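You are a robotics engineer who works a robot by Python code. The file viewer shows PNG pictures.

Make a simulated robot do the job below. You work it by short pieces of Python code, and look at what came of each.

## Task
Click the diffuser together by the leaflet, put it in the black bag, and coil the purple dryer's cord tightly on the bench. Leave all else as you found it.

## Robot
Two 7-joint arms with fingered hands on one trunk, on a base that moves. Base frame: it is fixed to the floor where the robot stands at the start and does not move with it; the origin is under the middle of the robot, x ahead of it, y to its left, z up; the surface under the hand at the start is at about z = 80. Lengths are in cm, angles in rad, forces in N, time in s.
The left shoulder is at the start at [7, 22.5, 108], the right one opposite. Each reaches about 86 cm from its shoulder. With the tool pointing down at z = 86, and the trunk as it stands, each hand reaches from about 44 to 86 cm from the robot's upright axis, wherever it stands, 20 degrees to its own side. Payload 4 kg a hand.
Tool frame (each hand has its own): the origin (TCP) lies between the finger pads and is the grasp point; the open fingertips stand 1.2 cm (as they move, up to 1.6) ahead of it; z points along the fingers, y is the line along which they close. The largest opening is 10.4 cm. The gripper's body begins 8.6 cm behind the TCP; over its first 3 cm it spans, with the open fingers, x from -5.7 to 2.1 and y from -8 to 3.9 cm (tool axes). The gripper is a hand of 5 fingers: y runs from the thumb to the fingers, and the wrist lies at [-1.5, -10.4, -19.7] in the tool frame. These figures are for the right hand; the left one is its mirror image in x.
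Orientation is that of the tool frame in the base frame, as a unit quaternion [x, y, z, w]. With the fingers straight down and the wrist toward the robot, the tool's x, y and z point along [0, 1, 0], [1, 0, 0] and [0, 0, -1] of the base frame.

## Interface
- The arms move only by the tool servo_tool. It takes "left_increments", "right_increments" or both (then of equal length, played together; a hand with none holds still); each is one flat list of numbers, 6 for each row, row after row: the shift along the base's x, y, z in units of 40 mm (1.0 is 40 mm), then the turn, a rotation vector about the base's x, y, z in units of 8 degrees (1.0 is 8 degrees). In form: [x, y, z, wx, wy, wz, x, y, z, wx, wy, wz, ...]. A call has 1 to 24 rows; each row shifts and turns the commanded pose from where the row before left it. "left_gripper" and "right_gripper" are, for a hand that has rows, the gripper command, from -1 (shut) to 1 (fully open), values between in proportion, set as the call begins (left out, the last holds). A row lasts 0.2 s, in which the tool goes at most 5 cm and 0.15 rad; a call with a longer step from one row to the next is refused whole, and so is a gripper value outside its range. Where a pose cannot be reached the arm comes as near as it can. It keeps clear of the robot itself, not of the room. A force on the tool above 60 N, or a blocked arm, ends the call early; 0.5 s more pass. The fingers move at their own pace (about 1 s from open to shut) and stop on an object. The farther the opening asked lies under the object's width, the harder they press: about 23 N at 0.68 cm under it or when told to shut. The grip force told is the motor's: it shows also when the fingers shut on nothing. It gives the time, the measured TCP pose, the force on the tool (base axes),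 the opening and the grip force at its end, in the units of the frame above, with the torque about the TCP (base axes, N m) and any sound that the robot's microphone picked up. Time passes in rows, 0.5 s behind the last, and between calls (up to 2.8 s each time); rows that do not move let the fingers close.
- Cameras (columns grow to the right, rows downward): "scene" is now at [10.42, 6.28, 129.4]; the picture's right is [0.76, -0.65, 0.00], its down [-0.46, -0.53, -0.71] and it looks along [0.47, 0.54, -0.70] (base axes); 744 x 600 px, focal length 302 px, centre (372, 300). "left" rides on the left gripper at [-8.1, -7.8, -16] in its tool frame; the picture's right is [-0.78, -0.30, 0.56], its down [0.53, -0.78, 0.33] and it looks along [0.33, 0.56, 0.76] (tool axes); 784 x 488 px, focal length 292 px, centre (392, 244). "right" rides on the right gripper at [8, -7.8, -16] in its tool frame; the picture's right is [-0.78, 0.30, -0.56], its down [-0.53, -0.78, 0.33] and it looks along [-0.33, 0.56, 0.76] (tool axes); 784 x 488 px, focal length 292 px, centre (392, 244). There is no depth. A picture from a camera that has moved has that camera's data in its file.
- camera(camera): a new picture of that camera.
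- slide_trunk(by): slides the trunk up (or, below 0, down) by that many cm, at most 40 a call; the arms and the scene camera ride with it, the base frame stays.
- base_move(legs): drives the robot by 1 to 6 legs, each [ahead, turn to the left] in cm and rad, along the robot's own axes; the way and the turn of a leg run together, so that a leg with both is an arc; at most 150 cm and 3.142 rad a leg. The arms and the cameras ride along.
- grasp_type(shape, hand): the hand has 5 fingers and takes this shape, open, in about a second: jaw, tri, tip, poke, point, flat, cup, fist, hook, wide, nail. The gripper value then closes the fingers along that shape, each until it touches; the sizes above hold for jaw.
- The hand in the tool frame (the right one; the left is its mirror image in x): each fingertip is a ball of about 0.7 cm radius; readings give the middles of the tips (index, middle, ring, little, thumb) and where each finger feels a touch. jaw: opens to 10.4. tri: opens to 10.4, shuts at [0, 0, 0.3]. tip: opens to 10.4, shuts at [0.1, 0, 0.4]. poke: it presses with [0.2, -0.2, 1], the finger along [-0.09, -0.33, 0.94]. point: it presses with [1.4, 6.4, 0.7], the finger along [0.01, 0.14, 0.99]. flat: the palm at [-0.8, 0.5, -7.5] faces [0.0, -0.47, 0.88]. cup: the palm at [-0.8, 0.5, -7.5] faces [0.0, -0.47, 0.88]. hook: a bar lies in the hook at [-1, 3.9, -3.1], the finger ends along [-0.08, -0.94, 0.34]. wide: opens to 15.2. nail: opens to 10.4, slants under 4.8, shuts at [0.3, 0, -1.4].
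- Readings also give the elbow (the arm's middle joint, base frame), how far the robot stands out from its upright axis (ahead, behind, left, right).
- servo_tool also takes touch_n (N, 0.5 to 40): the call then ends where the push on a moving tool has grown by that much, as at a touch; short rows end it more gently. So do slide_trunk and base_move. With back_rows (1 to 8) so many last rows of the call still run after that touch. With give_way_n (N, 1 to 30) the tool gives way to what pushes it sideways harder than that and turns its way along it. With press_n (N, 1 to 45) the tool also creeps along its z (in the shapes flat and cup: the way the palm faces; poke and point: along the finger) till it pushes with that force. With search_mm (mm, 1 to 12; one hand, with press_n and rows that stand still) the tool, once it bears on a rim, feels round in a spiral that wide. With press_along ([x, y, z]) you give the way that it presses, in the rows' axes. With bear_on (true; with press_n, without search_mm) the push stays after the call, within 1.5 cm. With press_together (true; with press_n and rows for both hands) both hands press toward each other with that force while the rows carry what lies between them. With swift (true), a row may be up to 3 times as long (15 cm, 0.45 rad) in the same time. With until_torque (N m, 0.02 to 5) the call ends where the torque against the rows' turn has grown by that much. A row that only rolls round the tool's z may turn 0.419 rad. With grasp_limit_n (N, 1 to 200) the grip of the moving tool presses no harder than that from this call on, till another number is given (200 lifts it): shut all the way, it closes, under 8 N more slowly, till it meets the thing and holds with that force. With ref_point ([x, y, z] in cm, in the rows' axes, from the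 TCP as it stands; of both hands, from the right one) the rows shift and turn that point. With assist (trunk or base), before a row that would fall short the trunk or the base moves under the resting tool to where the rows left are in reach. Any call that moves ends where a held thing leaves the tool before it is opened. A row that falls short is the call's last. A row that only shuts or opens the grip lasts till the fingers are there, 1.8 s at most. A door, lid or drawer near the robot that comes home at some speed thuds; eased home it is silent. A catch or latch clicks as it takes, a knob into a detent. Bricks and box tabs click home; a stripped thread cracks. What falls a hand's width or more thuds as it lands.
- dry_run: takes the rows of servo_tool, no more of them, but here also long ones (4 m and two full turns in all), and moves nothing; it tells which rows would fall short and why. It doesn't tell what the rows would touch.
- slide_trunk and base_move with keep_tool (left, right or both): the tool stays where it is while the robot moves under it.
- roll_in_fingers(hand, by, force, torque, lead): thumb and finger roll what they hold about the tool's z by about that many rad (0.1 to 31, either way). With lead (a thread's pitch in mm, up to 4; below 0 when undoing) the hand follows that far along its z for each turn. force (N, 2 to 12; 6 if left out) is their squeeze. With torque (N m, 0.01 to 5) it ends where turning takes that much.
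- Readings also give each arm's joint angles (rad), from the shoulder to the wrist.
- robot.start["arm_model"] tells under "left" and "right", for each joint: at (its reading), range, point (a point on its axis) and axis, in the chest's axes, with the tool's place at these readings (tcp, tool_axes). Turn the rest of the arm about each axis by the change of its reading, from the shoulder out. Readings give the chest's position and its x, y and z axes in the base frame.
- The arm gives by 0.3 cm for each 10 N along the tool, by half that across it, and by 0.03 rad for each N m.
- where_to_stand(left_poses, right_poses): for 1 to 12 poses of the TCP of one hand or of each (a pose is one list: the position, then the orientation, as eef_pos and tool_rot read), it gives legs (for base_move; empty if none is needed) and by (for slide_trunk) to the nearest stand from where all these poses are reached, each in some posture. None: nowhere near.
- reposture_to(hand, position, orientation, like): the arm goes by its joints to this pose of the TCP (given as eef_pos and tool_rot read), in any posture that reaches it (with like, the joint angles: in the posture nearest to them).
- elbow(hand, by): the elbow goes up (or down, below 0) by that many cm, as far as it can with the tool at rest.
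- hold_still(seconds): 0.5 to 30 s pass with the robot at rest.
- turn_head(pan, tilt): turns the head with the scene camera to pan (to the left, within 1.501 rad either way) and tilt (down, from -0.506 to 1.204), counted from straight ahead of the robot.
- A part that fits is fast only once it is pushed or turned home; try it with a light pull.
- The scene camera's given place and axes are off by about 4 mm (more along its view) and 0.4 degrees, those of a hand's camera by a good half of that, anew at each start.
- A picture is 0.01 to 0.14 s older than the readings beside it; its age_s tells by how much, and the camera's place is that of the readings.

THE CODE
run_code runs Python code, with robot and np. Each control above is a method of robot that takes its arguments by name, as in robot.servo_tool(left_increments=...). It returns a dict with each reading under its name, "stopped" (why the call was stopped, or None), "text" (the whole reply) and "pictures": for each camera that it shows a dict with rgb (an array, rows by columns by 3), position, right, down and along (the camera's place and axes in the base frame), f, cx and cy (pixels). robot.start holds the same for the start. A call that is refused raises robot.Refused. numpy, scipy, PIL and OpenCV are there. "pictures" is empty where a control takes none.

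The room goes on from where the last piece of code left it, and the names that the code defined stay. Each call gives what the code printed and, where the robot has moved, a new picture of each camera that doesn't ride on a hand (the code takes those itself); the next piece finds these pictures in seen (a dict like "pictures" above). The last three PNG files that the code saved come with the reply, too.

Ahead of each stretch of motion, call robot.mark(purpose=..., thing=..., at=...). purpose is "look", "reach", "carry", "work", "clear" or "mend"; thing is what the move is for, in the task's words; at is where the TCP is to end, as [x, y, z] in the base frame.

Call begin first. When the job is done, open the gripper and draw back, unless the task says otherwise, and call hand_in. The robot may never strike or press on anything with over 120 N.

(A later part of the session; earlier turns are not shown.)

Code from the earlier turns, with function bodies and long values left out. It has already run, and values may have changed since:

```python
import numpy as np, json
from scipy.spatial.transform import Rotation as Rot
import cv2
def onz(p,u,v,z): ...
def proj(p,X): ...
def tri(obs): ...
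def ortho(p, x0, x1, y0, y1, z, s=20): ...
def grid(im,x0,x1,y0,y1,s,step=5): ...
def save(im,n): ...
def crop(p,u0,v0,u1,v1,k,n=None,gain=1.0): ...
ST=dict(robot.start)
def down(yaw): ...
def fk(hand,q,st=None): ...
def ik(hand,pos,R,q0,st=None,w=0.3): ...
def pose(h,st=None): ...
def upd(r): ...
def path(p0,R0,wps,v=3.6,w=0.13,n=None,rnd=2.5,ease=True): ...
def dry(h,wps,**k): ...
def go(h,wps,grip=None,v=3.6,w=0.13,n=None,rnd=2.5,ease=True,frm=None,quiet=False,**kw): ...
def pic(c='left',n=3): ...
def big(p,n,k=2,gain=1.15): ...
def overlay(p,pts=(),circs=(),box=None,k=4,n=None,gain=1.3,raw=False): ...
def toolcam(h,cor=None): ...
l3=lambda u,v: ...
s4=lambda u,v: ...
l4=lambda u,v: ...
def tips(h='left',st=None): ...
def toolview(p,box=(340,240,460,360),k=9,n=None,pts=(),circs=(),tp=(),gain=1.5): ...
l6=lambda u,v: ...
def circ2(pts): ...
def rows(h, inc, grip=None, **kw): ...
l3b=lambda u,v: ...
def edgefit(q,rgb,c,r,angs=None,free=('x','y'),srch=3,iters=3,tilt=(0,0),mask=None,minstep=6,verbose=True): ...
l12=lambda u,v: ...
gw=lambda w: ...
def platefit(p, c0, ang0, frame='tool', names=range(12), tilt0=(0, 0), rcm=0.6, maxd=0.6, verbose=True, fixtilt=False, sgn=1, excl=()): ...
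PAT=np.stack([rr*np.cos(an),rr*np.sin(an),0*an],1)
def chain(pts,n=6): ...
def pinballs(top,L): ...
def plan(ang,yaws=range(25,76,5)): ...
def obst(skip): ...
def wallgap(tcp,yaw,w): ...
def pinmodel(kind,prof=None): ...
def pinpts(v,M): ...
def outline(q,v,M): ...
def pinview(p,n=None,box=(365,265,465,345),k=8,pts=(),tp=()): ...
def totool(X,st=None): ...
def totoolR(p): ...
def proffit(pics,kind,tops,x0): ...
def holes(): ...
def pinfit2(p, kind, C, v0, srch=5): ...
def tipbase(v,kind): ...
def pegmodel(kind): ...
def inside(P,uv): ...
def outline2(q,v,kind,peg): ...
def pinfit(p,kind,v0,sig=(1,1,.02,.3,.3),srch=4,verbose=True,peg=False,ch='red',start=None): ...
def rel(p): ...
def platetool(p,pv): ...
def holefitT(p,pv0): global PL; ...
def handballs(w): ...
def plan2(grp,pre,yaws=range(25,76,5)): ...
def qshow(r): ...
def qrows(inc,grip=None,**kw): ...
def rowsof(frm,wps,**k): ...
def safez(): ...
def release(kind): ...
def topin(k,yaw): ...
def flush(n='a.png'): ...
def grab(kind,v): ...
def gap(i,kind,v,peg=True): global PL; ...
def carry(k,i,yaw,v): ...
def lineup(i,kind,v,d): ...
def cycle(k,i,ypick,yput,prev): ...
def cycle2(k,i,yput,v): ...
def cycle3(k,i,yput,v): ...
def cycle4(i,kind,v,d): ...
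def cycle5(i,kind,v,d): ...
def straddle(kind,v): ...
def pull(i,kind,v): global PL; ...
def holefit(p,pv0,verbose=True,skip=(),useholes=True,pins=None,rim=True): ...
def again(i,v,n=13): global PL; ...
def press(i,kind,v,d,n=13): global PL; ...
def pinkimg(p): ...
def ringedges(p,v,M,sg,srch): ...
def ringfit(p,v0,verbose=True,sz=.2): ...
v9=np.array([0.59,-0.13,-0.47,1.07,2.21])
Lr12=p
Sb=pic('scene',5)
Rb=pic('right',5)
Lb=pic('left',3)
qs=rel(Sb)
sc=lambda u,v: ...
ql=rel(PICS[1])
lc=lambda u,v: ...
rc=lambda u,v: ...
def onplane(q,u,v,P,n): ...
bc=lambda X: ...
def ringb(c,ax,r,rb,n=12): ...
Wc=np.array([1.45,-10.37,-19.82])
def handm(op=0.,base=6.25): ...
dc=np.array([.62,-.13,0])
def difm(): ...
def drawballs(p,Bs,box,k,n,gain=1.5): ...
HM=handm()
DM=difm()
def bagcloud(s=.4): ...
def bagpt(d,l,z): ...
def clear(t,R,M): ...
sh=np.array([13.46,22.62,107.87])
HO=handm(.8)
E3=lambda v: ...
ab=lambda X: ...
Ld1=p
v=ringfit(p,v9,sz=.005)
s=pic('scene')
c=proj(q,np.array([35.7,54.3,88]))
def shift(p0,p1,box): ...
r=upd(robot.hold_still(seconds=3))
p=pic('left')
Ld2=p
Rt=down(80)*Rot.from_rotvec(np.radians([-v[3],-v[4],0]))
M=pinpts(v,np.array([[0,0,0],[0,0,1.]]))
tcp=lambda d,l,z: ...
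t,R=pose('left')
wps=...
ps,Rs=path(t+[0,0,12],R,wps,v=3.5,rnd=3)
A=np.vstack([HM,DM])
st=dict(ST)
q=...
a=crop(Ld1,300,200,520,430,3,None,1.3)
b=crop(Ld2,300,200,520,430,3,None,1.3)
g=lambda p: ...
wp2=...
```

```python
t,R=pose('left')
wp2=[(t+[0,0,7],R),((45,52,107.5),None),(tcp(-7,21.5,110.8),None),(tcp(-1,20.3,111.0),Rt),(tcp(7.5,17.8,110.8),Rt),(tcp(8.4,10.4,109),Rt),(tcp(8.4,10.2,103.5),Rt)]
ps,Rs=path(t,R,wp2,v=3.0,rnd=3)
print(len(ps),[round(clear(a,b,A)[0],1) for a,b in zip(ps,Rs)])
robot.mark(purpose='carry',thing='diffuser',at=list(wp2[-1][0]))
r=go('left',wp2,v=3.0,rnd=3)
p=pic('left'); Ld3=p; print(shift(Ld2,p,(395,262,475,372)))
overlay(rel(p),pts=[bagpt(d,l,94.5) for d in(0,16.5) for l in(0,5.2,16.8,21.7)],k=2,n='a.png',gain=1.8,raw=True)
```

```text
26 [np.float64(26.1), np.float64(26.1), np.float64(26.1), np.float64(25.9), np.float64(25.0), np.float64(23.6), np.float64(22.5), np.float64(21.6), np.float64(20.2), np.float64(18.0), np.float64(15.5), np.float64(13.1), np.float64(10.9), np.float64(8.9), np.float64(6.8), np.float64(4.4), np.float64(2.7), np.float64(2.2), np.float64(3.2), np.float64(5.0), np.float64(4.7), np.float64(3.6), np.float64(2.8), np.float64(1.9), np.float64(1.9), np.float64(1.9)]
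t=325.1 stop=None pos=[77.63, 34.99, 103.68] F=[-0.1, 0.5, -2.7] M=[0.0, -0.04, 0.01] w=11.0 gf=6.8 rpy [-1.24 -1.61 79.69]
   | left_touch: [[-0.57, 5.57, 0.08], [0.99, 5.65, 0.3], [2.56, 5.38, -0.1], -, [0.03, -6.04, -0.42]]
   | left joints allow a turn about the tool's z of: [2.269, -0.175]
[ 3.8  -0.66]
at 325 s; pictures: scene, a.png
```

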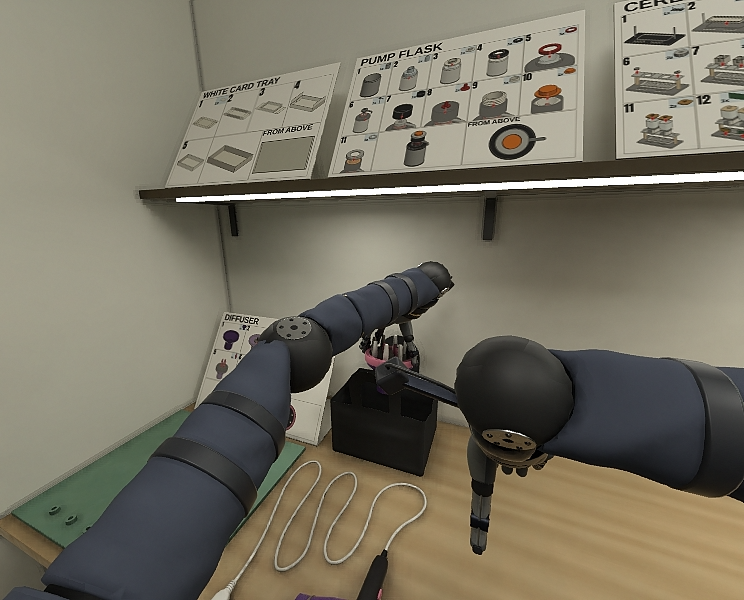

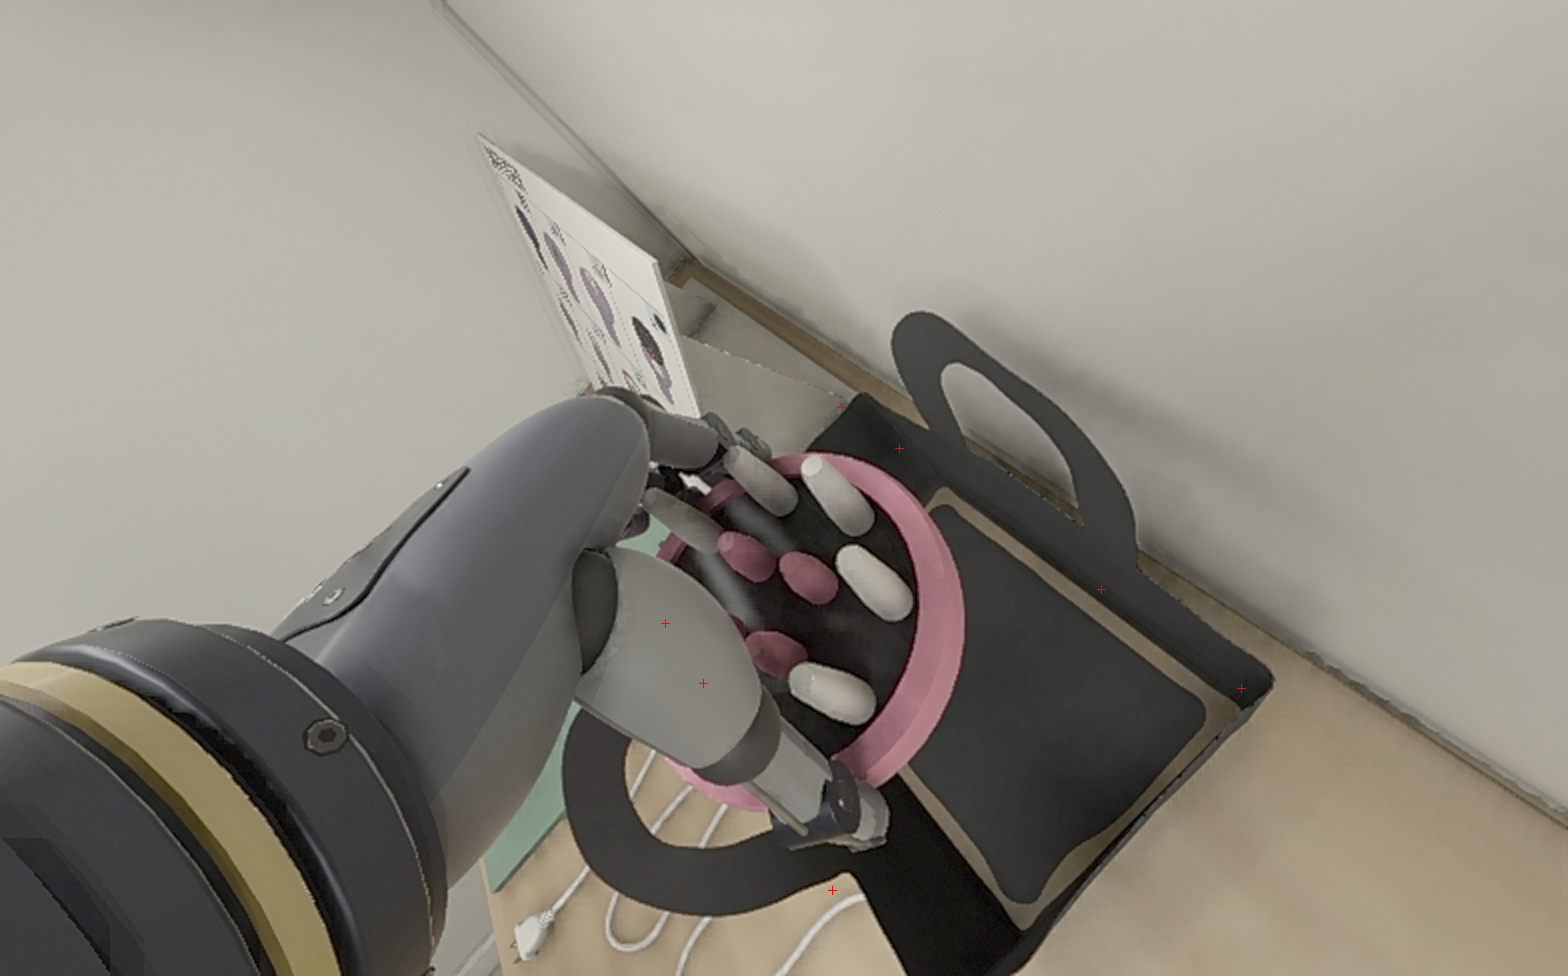

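```python
q3=rel(Ld3)
print('TBR',bc(tri([(qs,*sc(872,543)),(ql,*lc(670,88)),(q3,1273/2,685/2)])[0]),tri([(qs,*sc(872,543)),(ql,*lc(670,88)),(q3,1273/2,685/2)])[1])
o=tri([(ql,*lc(288,535)),(q3,862/2,393/2)]);print('TBL',bc(o[0]),o[1])
o=tri([(qs,*sc(570,688)),(ql,*lc(775,330)),(q3,850/2,873/2)]);print('HRo',bc(o[0]),o[1])
for uv in [(1140,565),(1080,520),(965,450),(1250,712),(1160,790),(1020,972),(905,972)]: print(uv,bc(onz(q3,uv[0]/2,uv[1]/2,94.5)))
for uv in [(565,780),(600,880),(700,914)]: print('fh',bc(onz(q3,uv[0]/2,uv[1]/2,102.5)))
for uv in [(940,505),(1205,712),(1025,903)]: print('floor',bc(onz(q3,uv[0]/2,uv[1]/2,80.2)))
v3=ringfit(Ld3,v,sz=.005); t,R=pose('left'); print(bc(t+R.apply(v3[:3])))
a=crop(Ld2,300,200,520,430,3,None,1.3);b=crop(Ld3,300,200,520,430,3,None,1.3);save(np.hstack([a,b]),'a.png')
print(ST['left_fingertips'],ST['left_elbow'],ST['left_joint angles'],ST['chest position'])
```

```text
TBR [17.2 -0.5 94.1] [0.11, 0.07, 0.06]
TBL [17.9 21.6 94. ] [0.01, 0.01]
HRo [ 0.8  5.1 94.1] [0.06, 0.11, 0.11]
(1140, 565) [18.1  4.8 94.5]
(1080, 520) [18.3  7.6 94.5]
(965, 450) [18.2 13.8 94.5]
(1250, 712) [16.  -0.6 94.5]
(1160, 790) [12.1 -0.3 94.5]
(1020, 972) [ 4.3 -0.9 94.5]
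(905, 972) [ 0.7  1.5 94.5]
fh [ -3.2  13.5 102.5]
fh [ -3.3   9.3 102.5]
fh [ -0.1   5.7 102.5]
floor [16.4 20.6 80.2]
floor [16.   0.9 80.2]
floor [ 1.7  0.9 80.2]
ring [ 0.56 -0.22 -0.47  1.53  4.61] 139 0.31
[  8.6  10.  104.1]
[[-0.58, 6.07, 0.23], [1.19, 6.23, 0.3], [2.67, 5.79, 0.02], [4.25, 5.39, -1.72], [-0.06, -6.58, -0.15]] [43.58, 31.28, 118.09] [1.915, 0.323, -1.89, 0.63, 1.246, -1.731, 1.573] [6.53, -0.06, 107.9]
at 325 s; pictures: a.png
```

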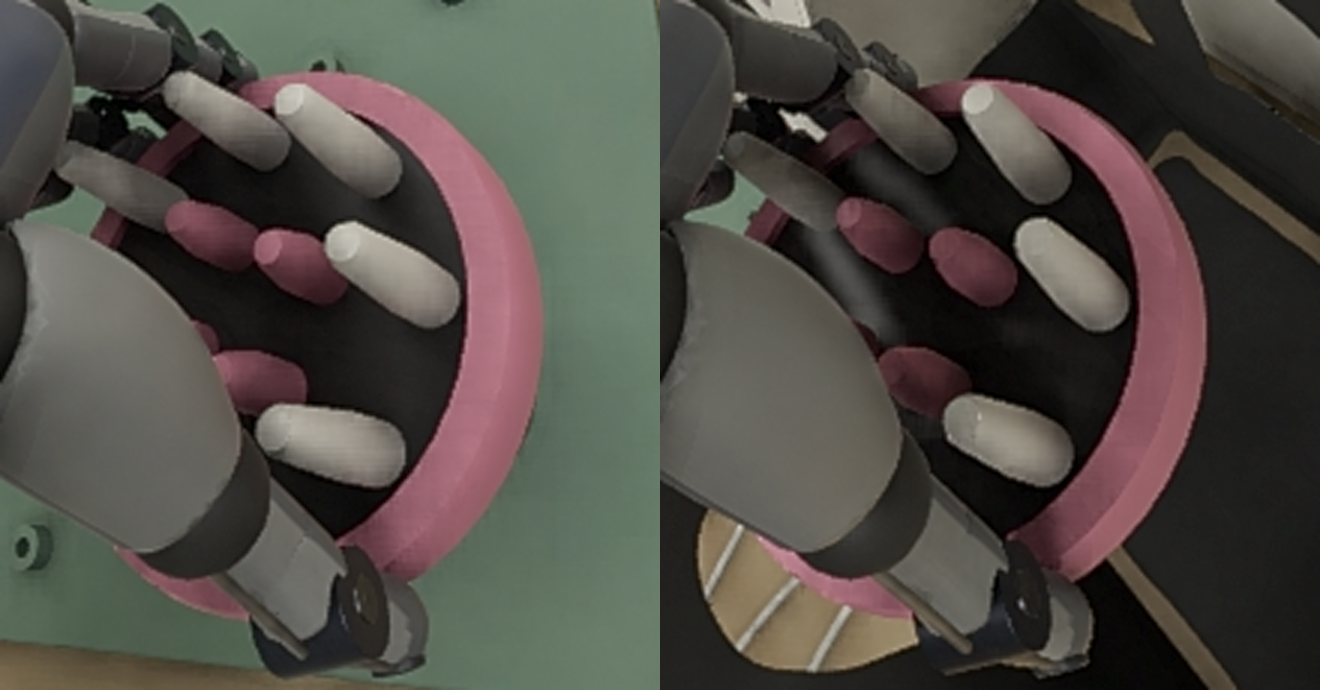

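```python
Rt=down(80)*Rot.from_rotvec(np.radians([-v3[3],-v3[4],0]))
M=pinpts(v3,np.array([[0,0,0],[0,0,1.]])); print('axis',Rt.apply(M[1]-M[0]))
tcp=lambda d,l,z:bagpt(d,l,z)-Rt.apply(dc)*[1,1,0]
t,R=pose('left')
wp3=[(tcp(9.0,10.3,99),Rt),(tcp(9.1,10.4,91.2),Rt)]
print(dry('left',wp3+[(tcp(9.1,10.4,87.5),Rt)]))
print([np.round(clear(tcp(9.1,10.4,z),Rt,np.vstack([HO,DM])),1) for z in (99,95,92,88.5)])
robot.mark(purpose='carry',thing='diffuser',at=list(tcp(9.1,10.4,88.8)))
r=go('left',wp3,v=2.2,rnd=3)
if abs(np.array(r['left_wrist_force'])-[0,0,-1.8]).max()<2.5:
    r=qrows([[0,0,-.45]]*8,touch_n=1.5)
p=pic('left'); Ld4=p; big(p,'a.png'); print(shift(Ld3,p,(395,262,475,372)))
```

```text
axis [ 0. -0. -1.]
every row is in reach
left fingertips at the last pose, as now bent (base frame): [[79.5, 41.2, 87.5], [77.9, 41.6, 87.3], [76.2, 41.5, 87.4], [74.5, 41.4, 89.0], [76.7, 28.8, 87.5]]
[array([  1.2, 162. ]), array([  1.2, 162. ]), array([  1.2, 162. ]), array([  1.2, 162. ])]
t=327.2 stop=None pos=[77.8, 35.43, 91.13] F=[-0.7, 0.7, -2.8] M=[0.02, -0.02, 0.0] w=11.0 gf=6.7 rpy [-4.36 -1.41 80.18]
   | left_touch: [[-0.54, 5.61, 0.07], [0.97, 5.7, 0.33], [2.64, 5.41, -0.04], -, [0.09, -6.15, -0.24]]
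   | left joints allow a turn about the tool's z of: [2.443, -0.349]
t=329.3 pos=[77.9, 35.33, 88.71] F=[0.6, 0.1, 0.0] w=10.96 gf=6.8 ['left_touch: [[-0.52, 5.59, 0.19], [1.0, 5.72, 0.31], [2.62, 5.39, -0.16], -, [0.1, -6.13, -0.34]]', "stopped in row 7 (left hand): the force on the tool changed by as much as was asked; the commanded pose now lies on the row's line, as far along as the tool got"]
[-0.56  0.34]
at 329 s; pictures: scene, a.png
```

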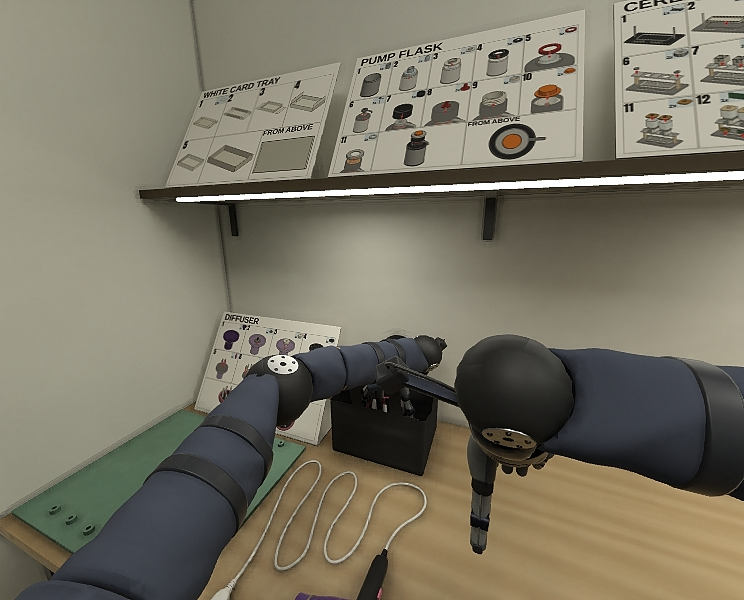

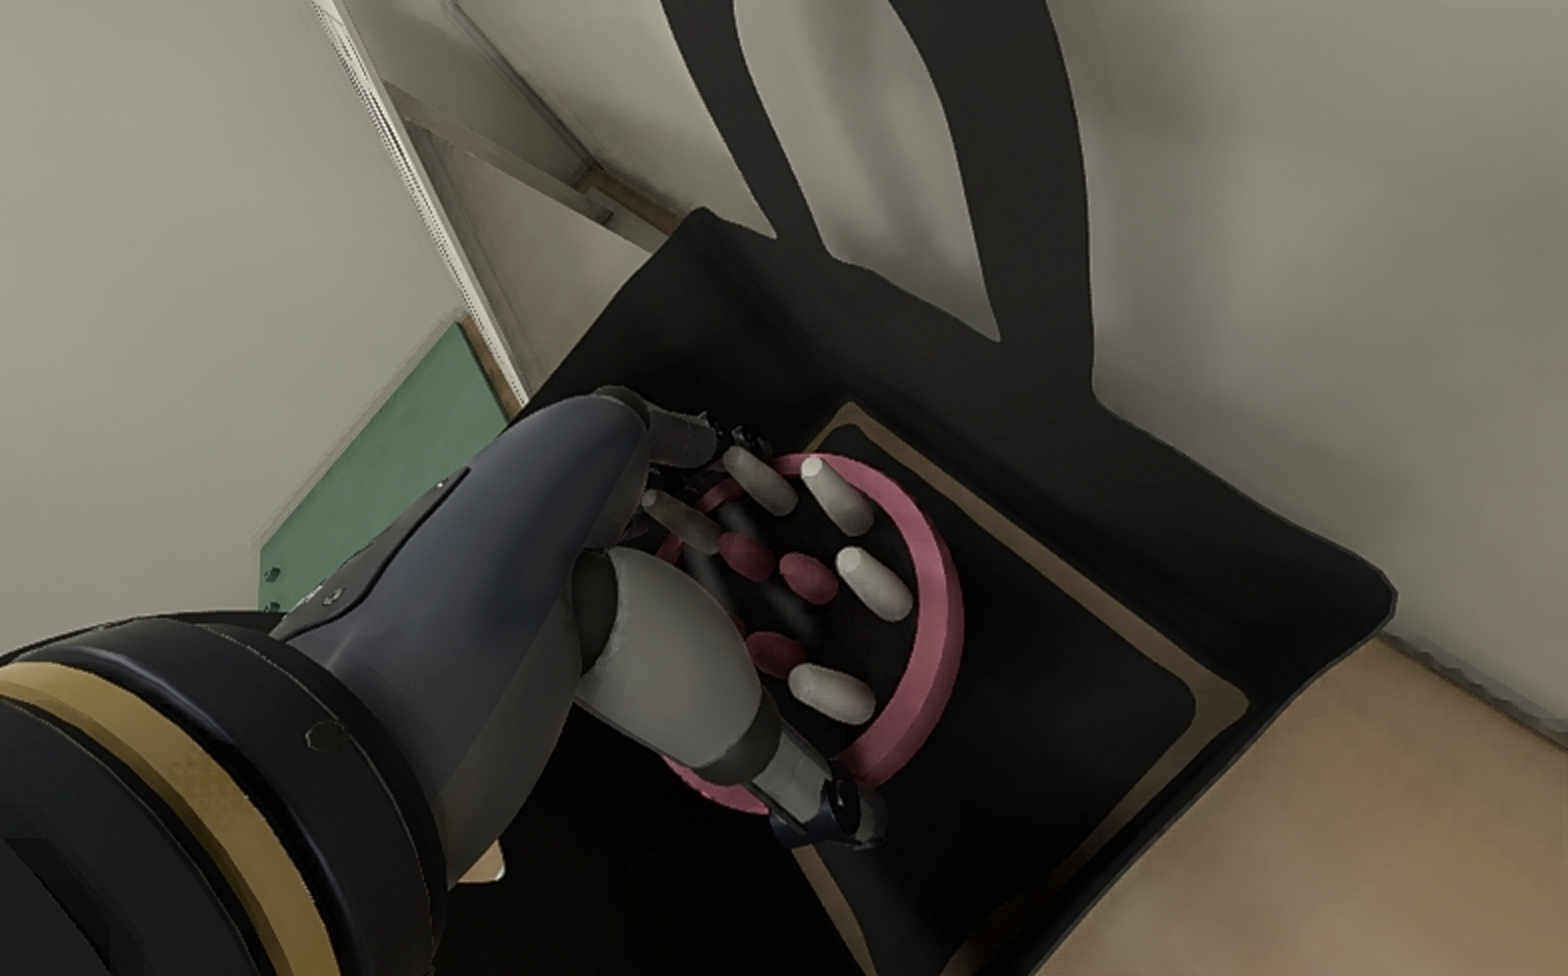

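```python
t,R=pose('left')
robot.mark(purpose='clear',thing='diffuser in the black bag',at=list(t+[0,0,19]))
print(gw(13.2))
r=qrows([[0,0,0]]*3,grip=gw(13.2))
if not r.get('left_touch') or all(x is None for x in r['left_touch']):
    r=go('left',[(t+[0,0,19],R)],v=3.0)
p=pic('left'); Ld5=p; big(p,'a.png'); print(r['text'][-600:])
```

```text
0.76
t=331.0 pos=[77.92, 35.32, 88.73] F=[0.11, 0.02, 0.09] w=13.47 gf=0.1 []
t=333.9 stop=None pos=[77.95, 35.21, 107.73] F=[-0.2, -0.2, -0.6] M=[0.0, 0.0, -0.01] w=13.47 gf=0.0 rpy [-4.37 -1.41 80.3 ]
   | left joints allow a turn about the tool's z of: [2.269, 0.0]
ight_finger_force: 0.0
right_shape: jaw
right_fingertips: [[0.53, 5.79, 0.33], [-1.09, 5.98, 0.41], [-2.74, 5.92, 0.01], [-4.3, 5.69, -1.87], [0.05, -5.93, 0.18]]
right_joint angles: [1.981, 0.126, -1.464, 1.861, -1.775, 1.709, -1.433]
right_elbow: [43.35, -24.53, 121.11]
left joints allow a turn about the tool's z of: [2.269, 0.0]
trunk travel left (down, up): [-57.3, 36.7]
robot x, y, heading: [6.44, 0.47, 0.001]
stands out: [74.2, 27.0, 44.3, 30.8]
chest position: [6.55, 0.05, 107.94]
chest axes: [[1.0, 0.0002, -0.0003], [-0.0002, 1.0, 0.0], [0.0003, 0.0, 1.0]]
head pan, tilt: [0.552, 0.25]
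at 334 s; pictures: scene, a.png
```

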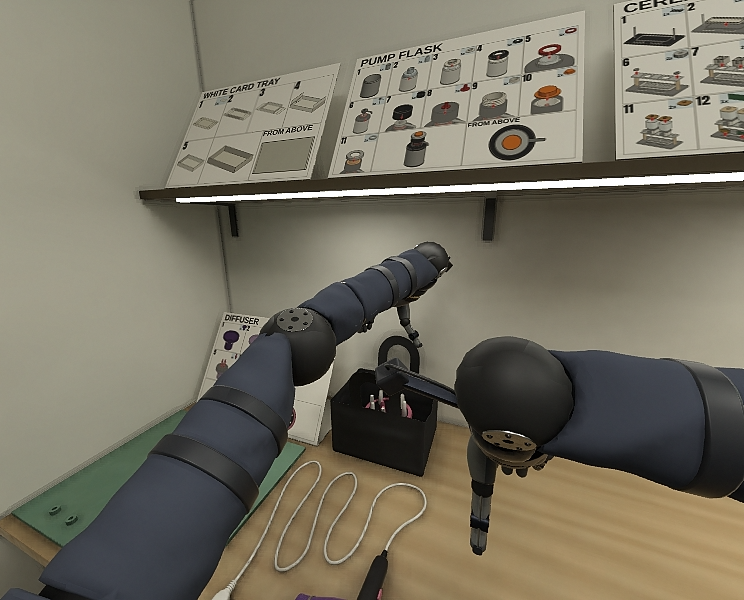

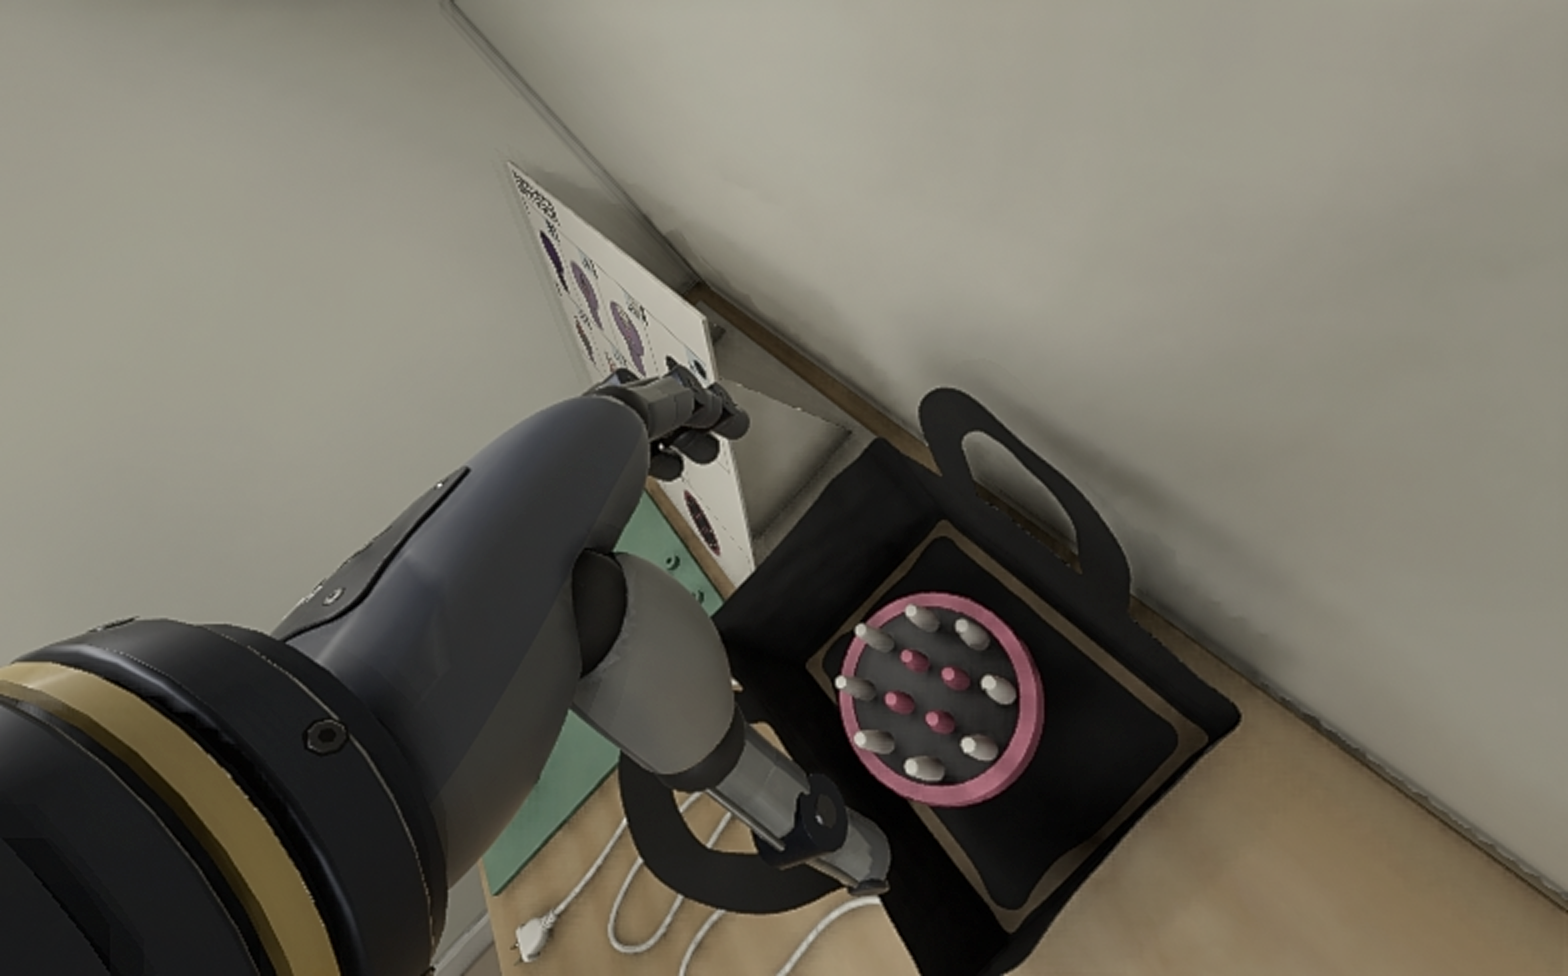

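```python
x0,x1,y0,y1,s=28,74,14,54,22
for n,p in (('a',Sb),('b',Lb),('c',Rb)):
    im=ortho(rel(p),x0,x1,y0,y1,80.5,s); save(grid(im,x0,x1,y0,y1,s),n+'.png')
```

```text
at 334 s; pictures: a.png, b.png, c.png
```

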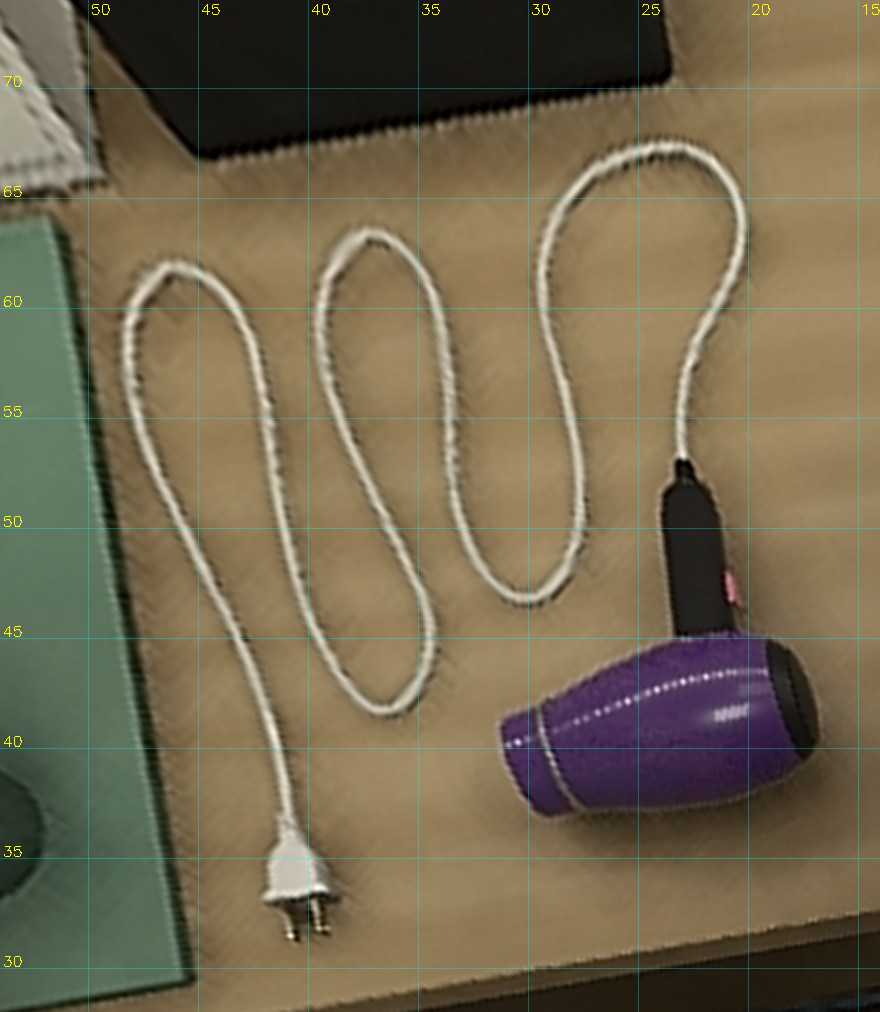

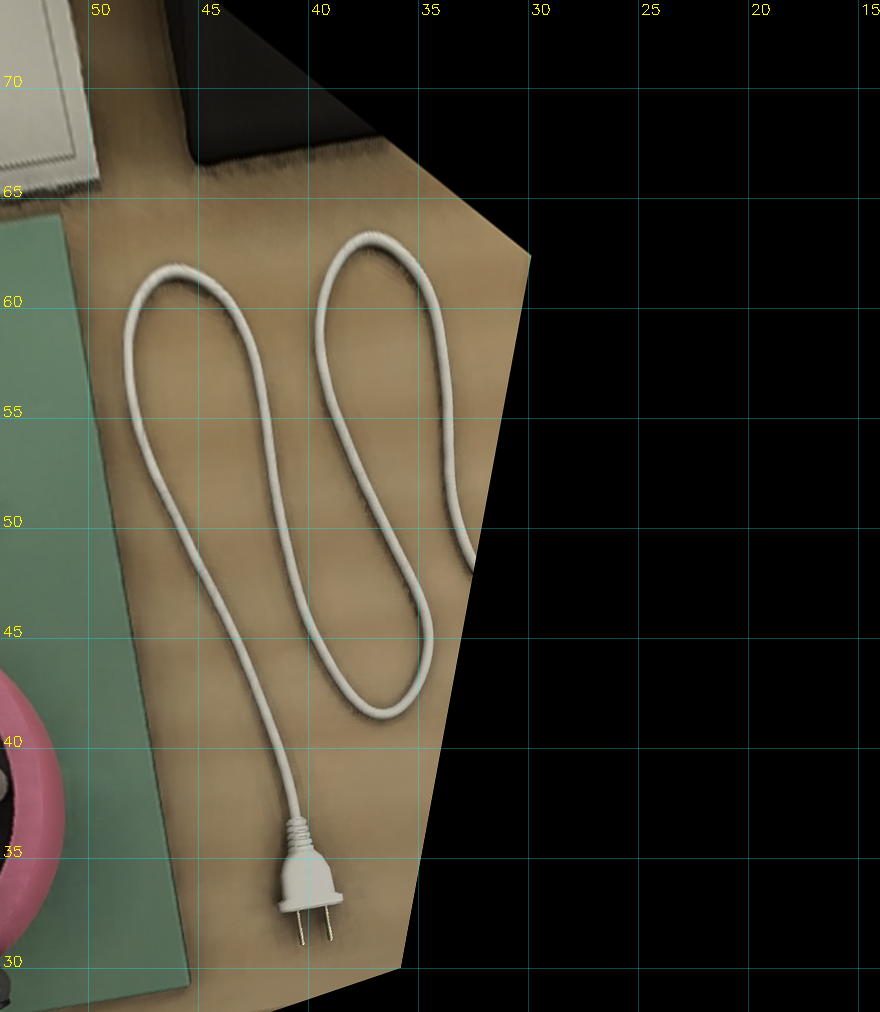

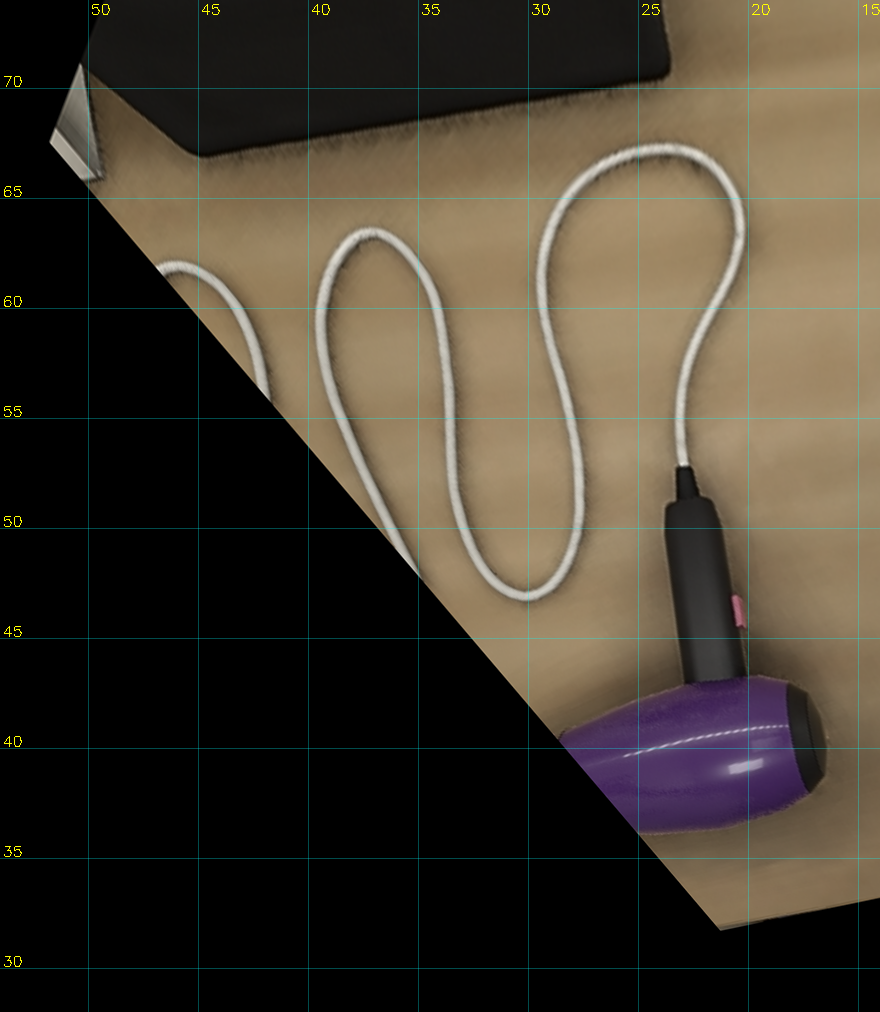

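```python
from scipy.interpolate import splprep,splev
px=[(683,465),(681,420),(690,360),(715,305),(738,245),(737,195),(705,158),(655,150),(600,168),(560,212),(542,270),(547,335),(565,395),(578,470),(577,535),(558,580),(527,597),(490,578),(463,530),(451,460),(448,385),(438,310),(412,258),(372,234),(335,258),(320,320),(328,400),(360,475),(395,545),(424,605),(428,650),(412,695),(385,714),(350,693),(312,628),(288,555),(274,475),(264,395),(248,330),(215,285),(175,270),(140,292),(128,350),(137,425),(165,495),(200,565),(240,645),(268,715),(288,775),(296,817)]
C0=np.array([(x1-v/s,y1-u/s) for u,v in px])
tck,_=splprep(C0.T,s=0.05);cc_=np.array(splev(np.linspace(0,1,2000),tck)).T;ss=np.r_[0,np.cumsum(np.linalg.norm(np.diff(cc_,axis=0),axis=1))];print(ss[-1])
S_=np.arange(0,ss[-1],.5);CORD0=np.stack([np.interp(S_,ss,cc_[:,k]) for k in(0,1)],1)
th=np.unwrap(np.arctan2(*np.diff(CORD0,axis=0).T[::-1]));print(np.degrees(np.diff(th[::4])).round(0)/2)
im=ortho(rel(Lb),29,39,36,45,80.9,90);im2=ortho(rel(Sb),29,39,36,45,80.9,90);save(np.hstack([grid(im,29,39,36,45,90,1),grid(im2,29,39,36,45,90,1)]),'a.png')
crop(Lb,590,310,700,440,8,'b.png')
c=proj(qs,np.array([34,40,81.]));crop(Sb,c[0]-25,c[1]-25,c[0]+25,c[1]+25,16,'c.png')
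import os,shutil; print(os.cpu_count())
try:
    import numba; print('numba')
except Exception as e: print(e)
```

```text
137.0725071513509
[ -4.   -5.5  -6.   -0.    5.5  12.   19.   16.5  12.   11.    9.5   8.5   9.    6.    2.   -2.   -2.5  -3.   -8.  -15.5 -31.  -18.5  -9.   -4.5  -3.   -0.5
   2.5   5.5   8.5  13.5  33.5  18.    8.    3.5   5.5   3.5   0.5   0.5  -0.   -5.5 -11.  -14.5 -35.  -17.5  -7.   -3.5  -2.5  -2.   -1.   -0.5   0.5   3.5
   9.5  13.5  26.5  22.5  10.5   4.5   4.    3.    2.    1.   -0.   -1.   -2.   -1.5  -0.5  -3.5]
2
No module named 'numba'
at 334 s; pictures: a.png, b.png, c.png
```

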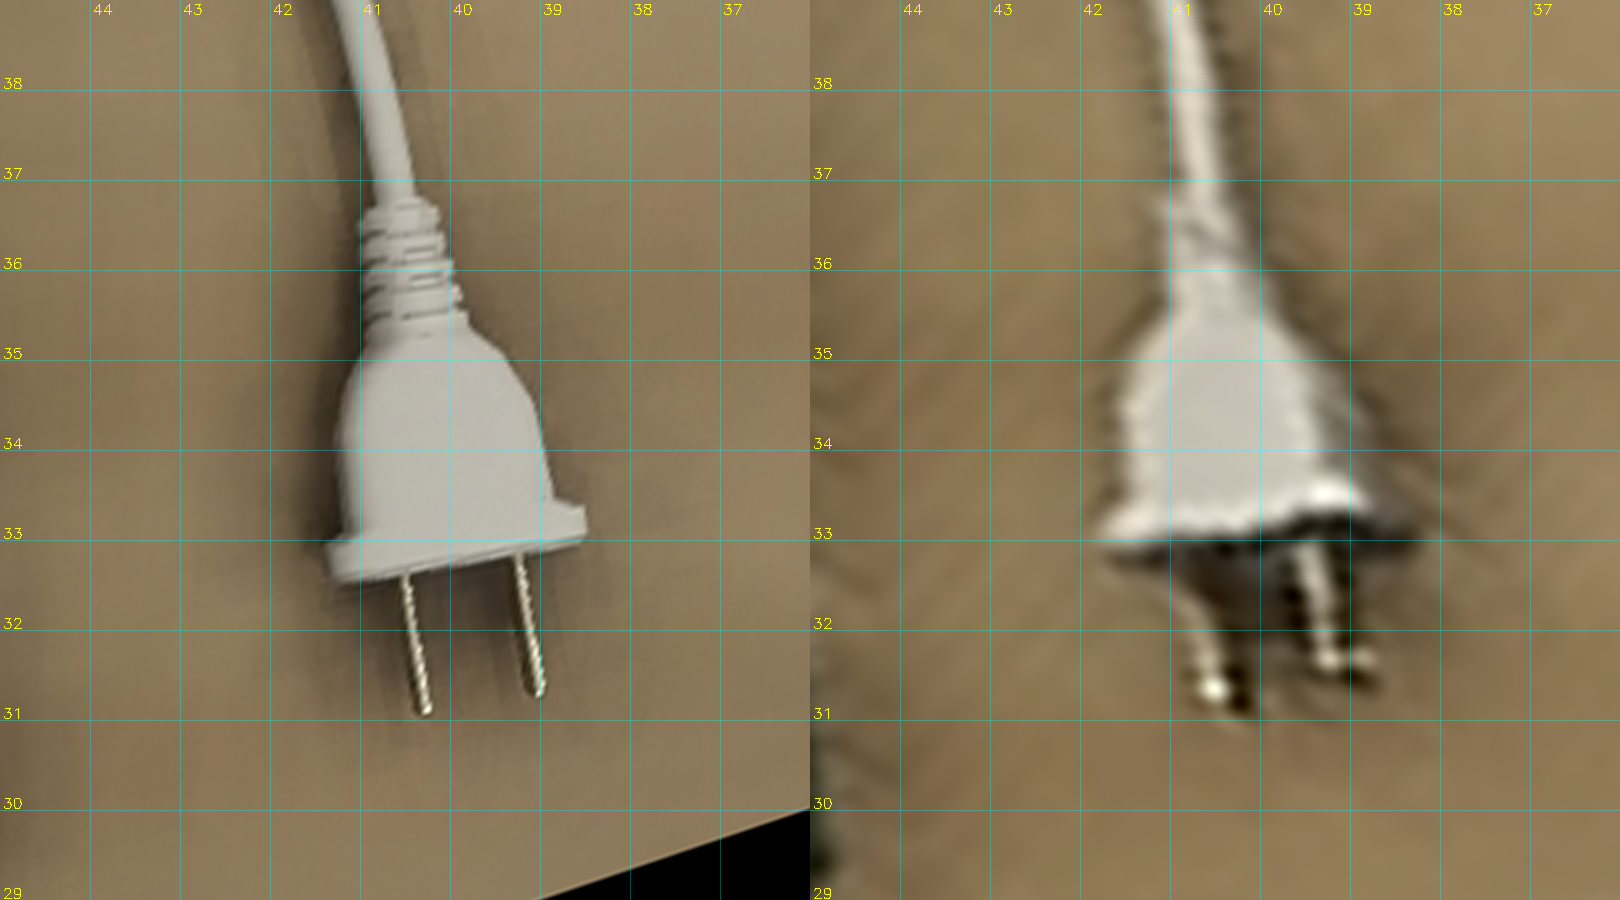

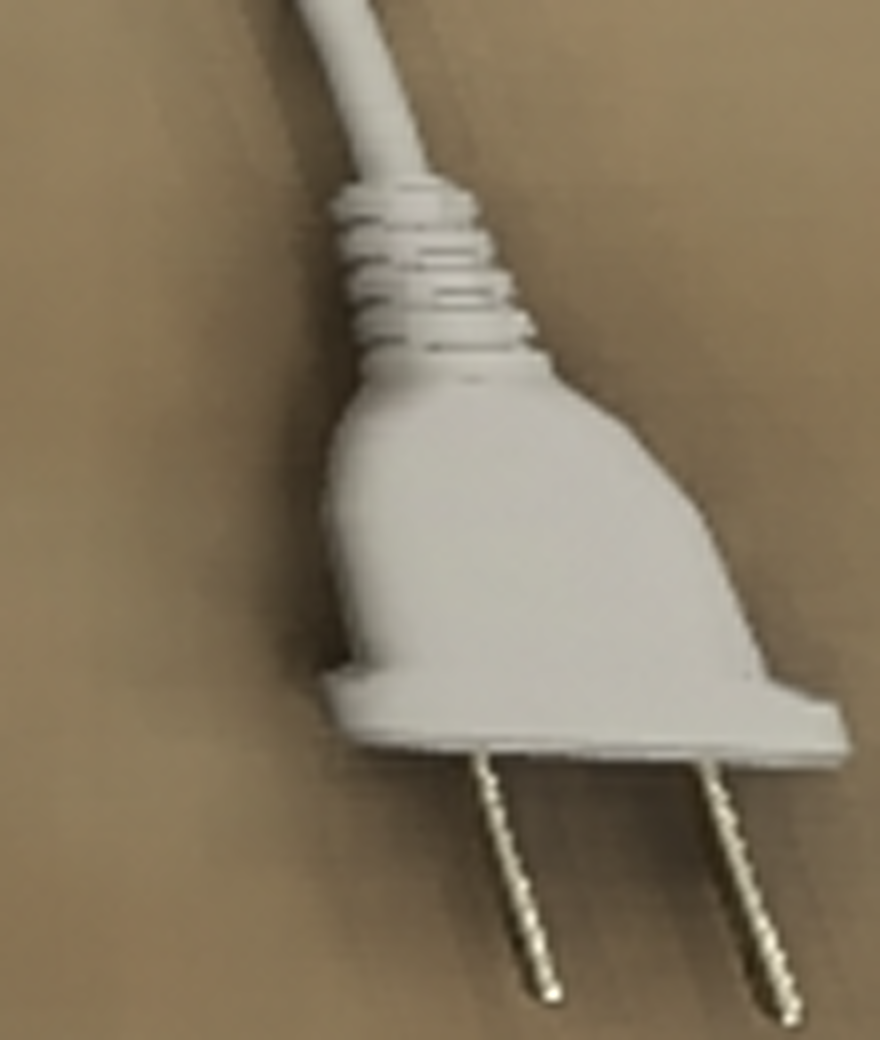

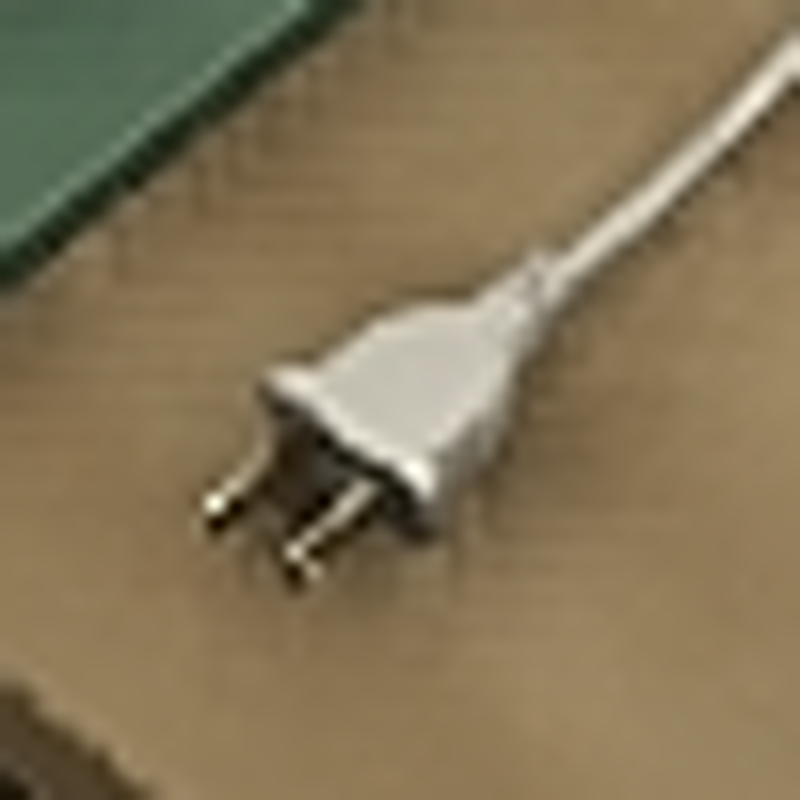

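```python
from scipy.linalg import solve_banded, solveh_banded
import copy,time
ZB=80.43
class Rope:
    def __init__(s,P,l=3.0,EI=40.,mu=.8,gj=.8,Mf=0.,dt=.04,db=.02):
        P=np.array(P,float);c=np.r_[0,np.cumsum(np.linalg.norm(np.diff(P,axis=0),axis=1))]
        n=int(round(c[-1]/l));u=np.linspace(0,c[-1],n+1);X=np.stack([np.interp(u,c,P[:,k]) for k in range(3)],1)
        e0=P[1]-P[0];e0/=np.linalg.norm(e0);e1=P[-1]-P[-2];e1/=np.linalg.norm(e1)
        s.l=np.linalg.norm(np.diff(X,axis=0),axis=1).mean()
        s.x=np.vstack([X[0]-e0*s.l,X,X[-1]+e1*s.l]);s.v=s.x*0;s.EI,s.mu,s.gj,s.dt,s.Mf,s.db=EI,mu,gj,dt,Mf,db
        s.n=len(s.x);s.anc=s.x[:,:2].copy();s.T=np.zeros(s.n-1);s.N=np.where(s.x[:,2]<ZB+.05,s.l,0.)
        t=np.diff(s.x,axis=0);t/=np.linalg.norm(t,axis=1)[:,None];s.t=t
        d=[np.array([0,0,1.])]
        for i in range(1,len(t)): d.append(s.pt(d[-1][None],t[i-1][None],t[i][None])[0])
        s.d=np.array(d);s.mref=np.zeros(len(t)-1);s.th=0.
        D=np.zeros((s.n-2,s.n));i=np.arange(s.n-2);D[i,i]=1;D[i,i+1]=-2;D[i,i+2]=1;s.D=D;s.K=D.T@D/s.l**3
    @staticmethod
    def pt(d,a,b):
        r=d-((d*b).sum(1)/(1+(a*b).sum(1)))[:,None]*(a+b);r-=(r*b).sum(1)[:,None]*b;return r/np.linalg.norm(r,axis=1)[:,None]
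    def step(s,end,tan,nrm,it=4):
        n,l,dt=s.n,s.l,s.dt;x0=s.x;x=x0+.8*s.v*dt;xp=x0+s.v*dt;x[:,2]=np.maximum(x[:,2],np.minimum(x0[:,2],ZB-.002))
        x[-2]=end;x[-1]=end+tan*l;m=l/981/dt**2;kf=500.*l;ks=3e4/l;I=np.eye(3);tq=s.gj*s.EI*(s.mref.sum()+s.th)/(l*(n-2));i=np.arange(n-1)
        for k in range(it):
            e=np.diff(x,axis=0);L=np.linalg.norm(e,axis=1);t=e/L[:,None]
            c=np.clip((t[:-1]*t[1:]).sum(1),-.95,1);cr=np.cross(t[:-1],t[1:]);an=np.arccos(c);f=np.where(an>1e-4,an/np.maximum(np.sin(an),1e-9),1)*s.EI/l
            ge=ks*(L-l)[:,None]*t;kb=cr/(1+c)[:,None]
            ge[:-1]+=(-f[:,None]*(t[1:]-c[:,None]*t[:-1])+tq*kb)/L[:-1,None];ge[1:]+=(-f[:,None]*(t[:-1]-c[:,None]*t[1:])+tq*kb)/L[1:,None]
            g=m*(x-xp)+.02*m*(x-x0);g[:-1]-=ge;g[1:]+=ge;g[:,2]+=l
            pen=np.maximum(ZB-x[:,2],0);g[:,2]-=kf*pen
            dd=x[:,:2]-s.anc;kt=s.mu*s.N/np.maximum(np.linalg.norm(dd,axis=1),.03);g[:,:2]+=kt[:,None]*dd
            cb=s.EI*s.db/dt;g+=cb*s.K@(x-x0)
            H=np.zeros((n,3,n,3));tt=t[:,:,None]*t[:,None,:];He=ks*tt+(np.maximum(s.T,0)/l)[:,None,None]*(I-tt)
            for a in range(3): H[:,a,:,a]=(s.EI*1.2+cb)*s.K+np.diag(1.02*m+(kt if a<2 else kf*(pen>0)))
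            H[i,:,i,:]+=He;H[i+1,:,i+1,:]+=He;H[i,:,i+1,:]-=He;H[i+1,:,i,:]-=He
            A=H.reshape(3*n,3*n)[6:-6,6:-6];M=len(A);ab_=np.zeros((9,M))
            for b in range(9): ab_[b,:M-b]=A.diagonal(-b)
            dx=np.zeros((n,3));dx[2:-2]=solveh_banded(ab_,-g[2:-2].ravel(),lower=True,check_finite=False).reshape(-1,3)
            s.T=ks*(L-l+(np.diff(dx,axis=0)*t).sum(1));mx=np.abs(dx).max();x=x+dx*min(1,1.0/mx)
            x[:,2]=np.where(pen>0,x[:,2],np.maximum(x[:,2],ZB-.002))
        s.N=.5*s.N+.5*np.minimum(kf*np.maximum(ZB-x[:,2],0),6*l);s.N[x[:,2]>ZB+.02]=0
        dd=x[:,:2]-s.anc;r=np.linalg.norm(dd,axis=1);s.anc=x[:,:2]-dd*(np.minimum(1,.03/np.maximum(r,1e-9))*(s.N>0))[:,None]
        t=np.diff(x,axis=0);t/=np.linalg.norm(t,axis=1)[:,None];s.d=s.pt(s.d,s.t,t);s.t=t
        u=s.pt(s.d[:-1],t[:-1],t[1:]);a=np.arctan2((np.cross(u,s.d[1:])*t[1:]).sum(1),(u*s.d[1:]).sum(1));s.mref+=(a-s.mref+np.pi)%(2*np.pi)-np.pi
        a=np.arctan2(np.cross(s.d[-1],nrm)@t[-1],s.d[-1]@nrm);s.th+=(a-s.th+np.pi)%(2*np.pi)-np.pi
        s.v=(x-x0)/dt;s.x=x
    def tw(s): return (s.mref.sum()+s.th)/2/np.pi
def topview(Xs,labels=None,box=(36,74,12,52),s=9,extra=None):
    ims=[]
    for j,X in enumerate(Xs):
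        im=np.full((int((box[1]-box[0])*s),int((box[3]-box[2])*s),3),235,np.uint8);f=lambda P:np.stack([(box[3]-P[:,1])*s,(box[1]-P[:,0])*s],1).round().astype(np.int32)
        for g_ in range(10,80,10):
            cv2.polylines(im,[f(np.array([[g_,0],[g_,90.]])),f(np.array([[0,g_],[90.,g_]]))],False,(210,210,210),1)
        cv2.fillPoly(im,[f(np.array([[42.5,22.8],[51.3,23.7],[52.8,23.1],[51.4,21.6],[42.8,20.2]])),f(np.array([[36,27.5],[40,28.5],[43,19],[42,16.5],[36.5,16.5]]))],(150,110,190))
        P=f(X)
        for k in range(len(X)-1):
            hi=max(X[k,2],X[k+1,2])>ZB+.5;cv2.line(im,tuple(map(int,P[k])),tuple(map(int,P[k+1])),(230,40,40) if hi else (0,int(170*k/len(X)),int(255-200*k/len(X))),2,cv2.LINE_AA)
        if labels: cv2.putText(im,labels[j],(3,14),0,.42,(0,0,0),1)
        im[:,-1]=0;im[-1]=0;ims.append(im)
    return ims
def sheet(ims,n,c=4):
    ims=list(ims)+[ims[0]*0+255]*(-len(ims)%c);save(np.vstack([np.hstack(ims[i:i+c]) for i in range(0,len(ims),c)]),n)
P0=np.c_[CORD0,[ZB]*len(CORD0)];Xs=[P0];lb=['seen']
t0=time.time()
for EI in (5,10,20,40,60,100,200):
    rp=Rope(P0,l=3.,EI=EI);e=rp.x[-2].copy();tn=rp.t[-1].copy()
    for k in range(100): rp.step(e,tn,np.array([0,0,1.]))
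    Xs.append(rp.x);lb.append(f'EI {EI}')
print(time.time()-t0,rp.l,rp.n);sheet(topview(Xs,lb),'a.png')
```

```text
3.08791184425354 2.9344480058244047 49
at 334 s; pictures: a.png
```

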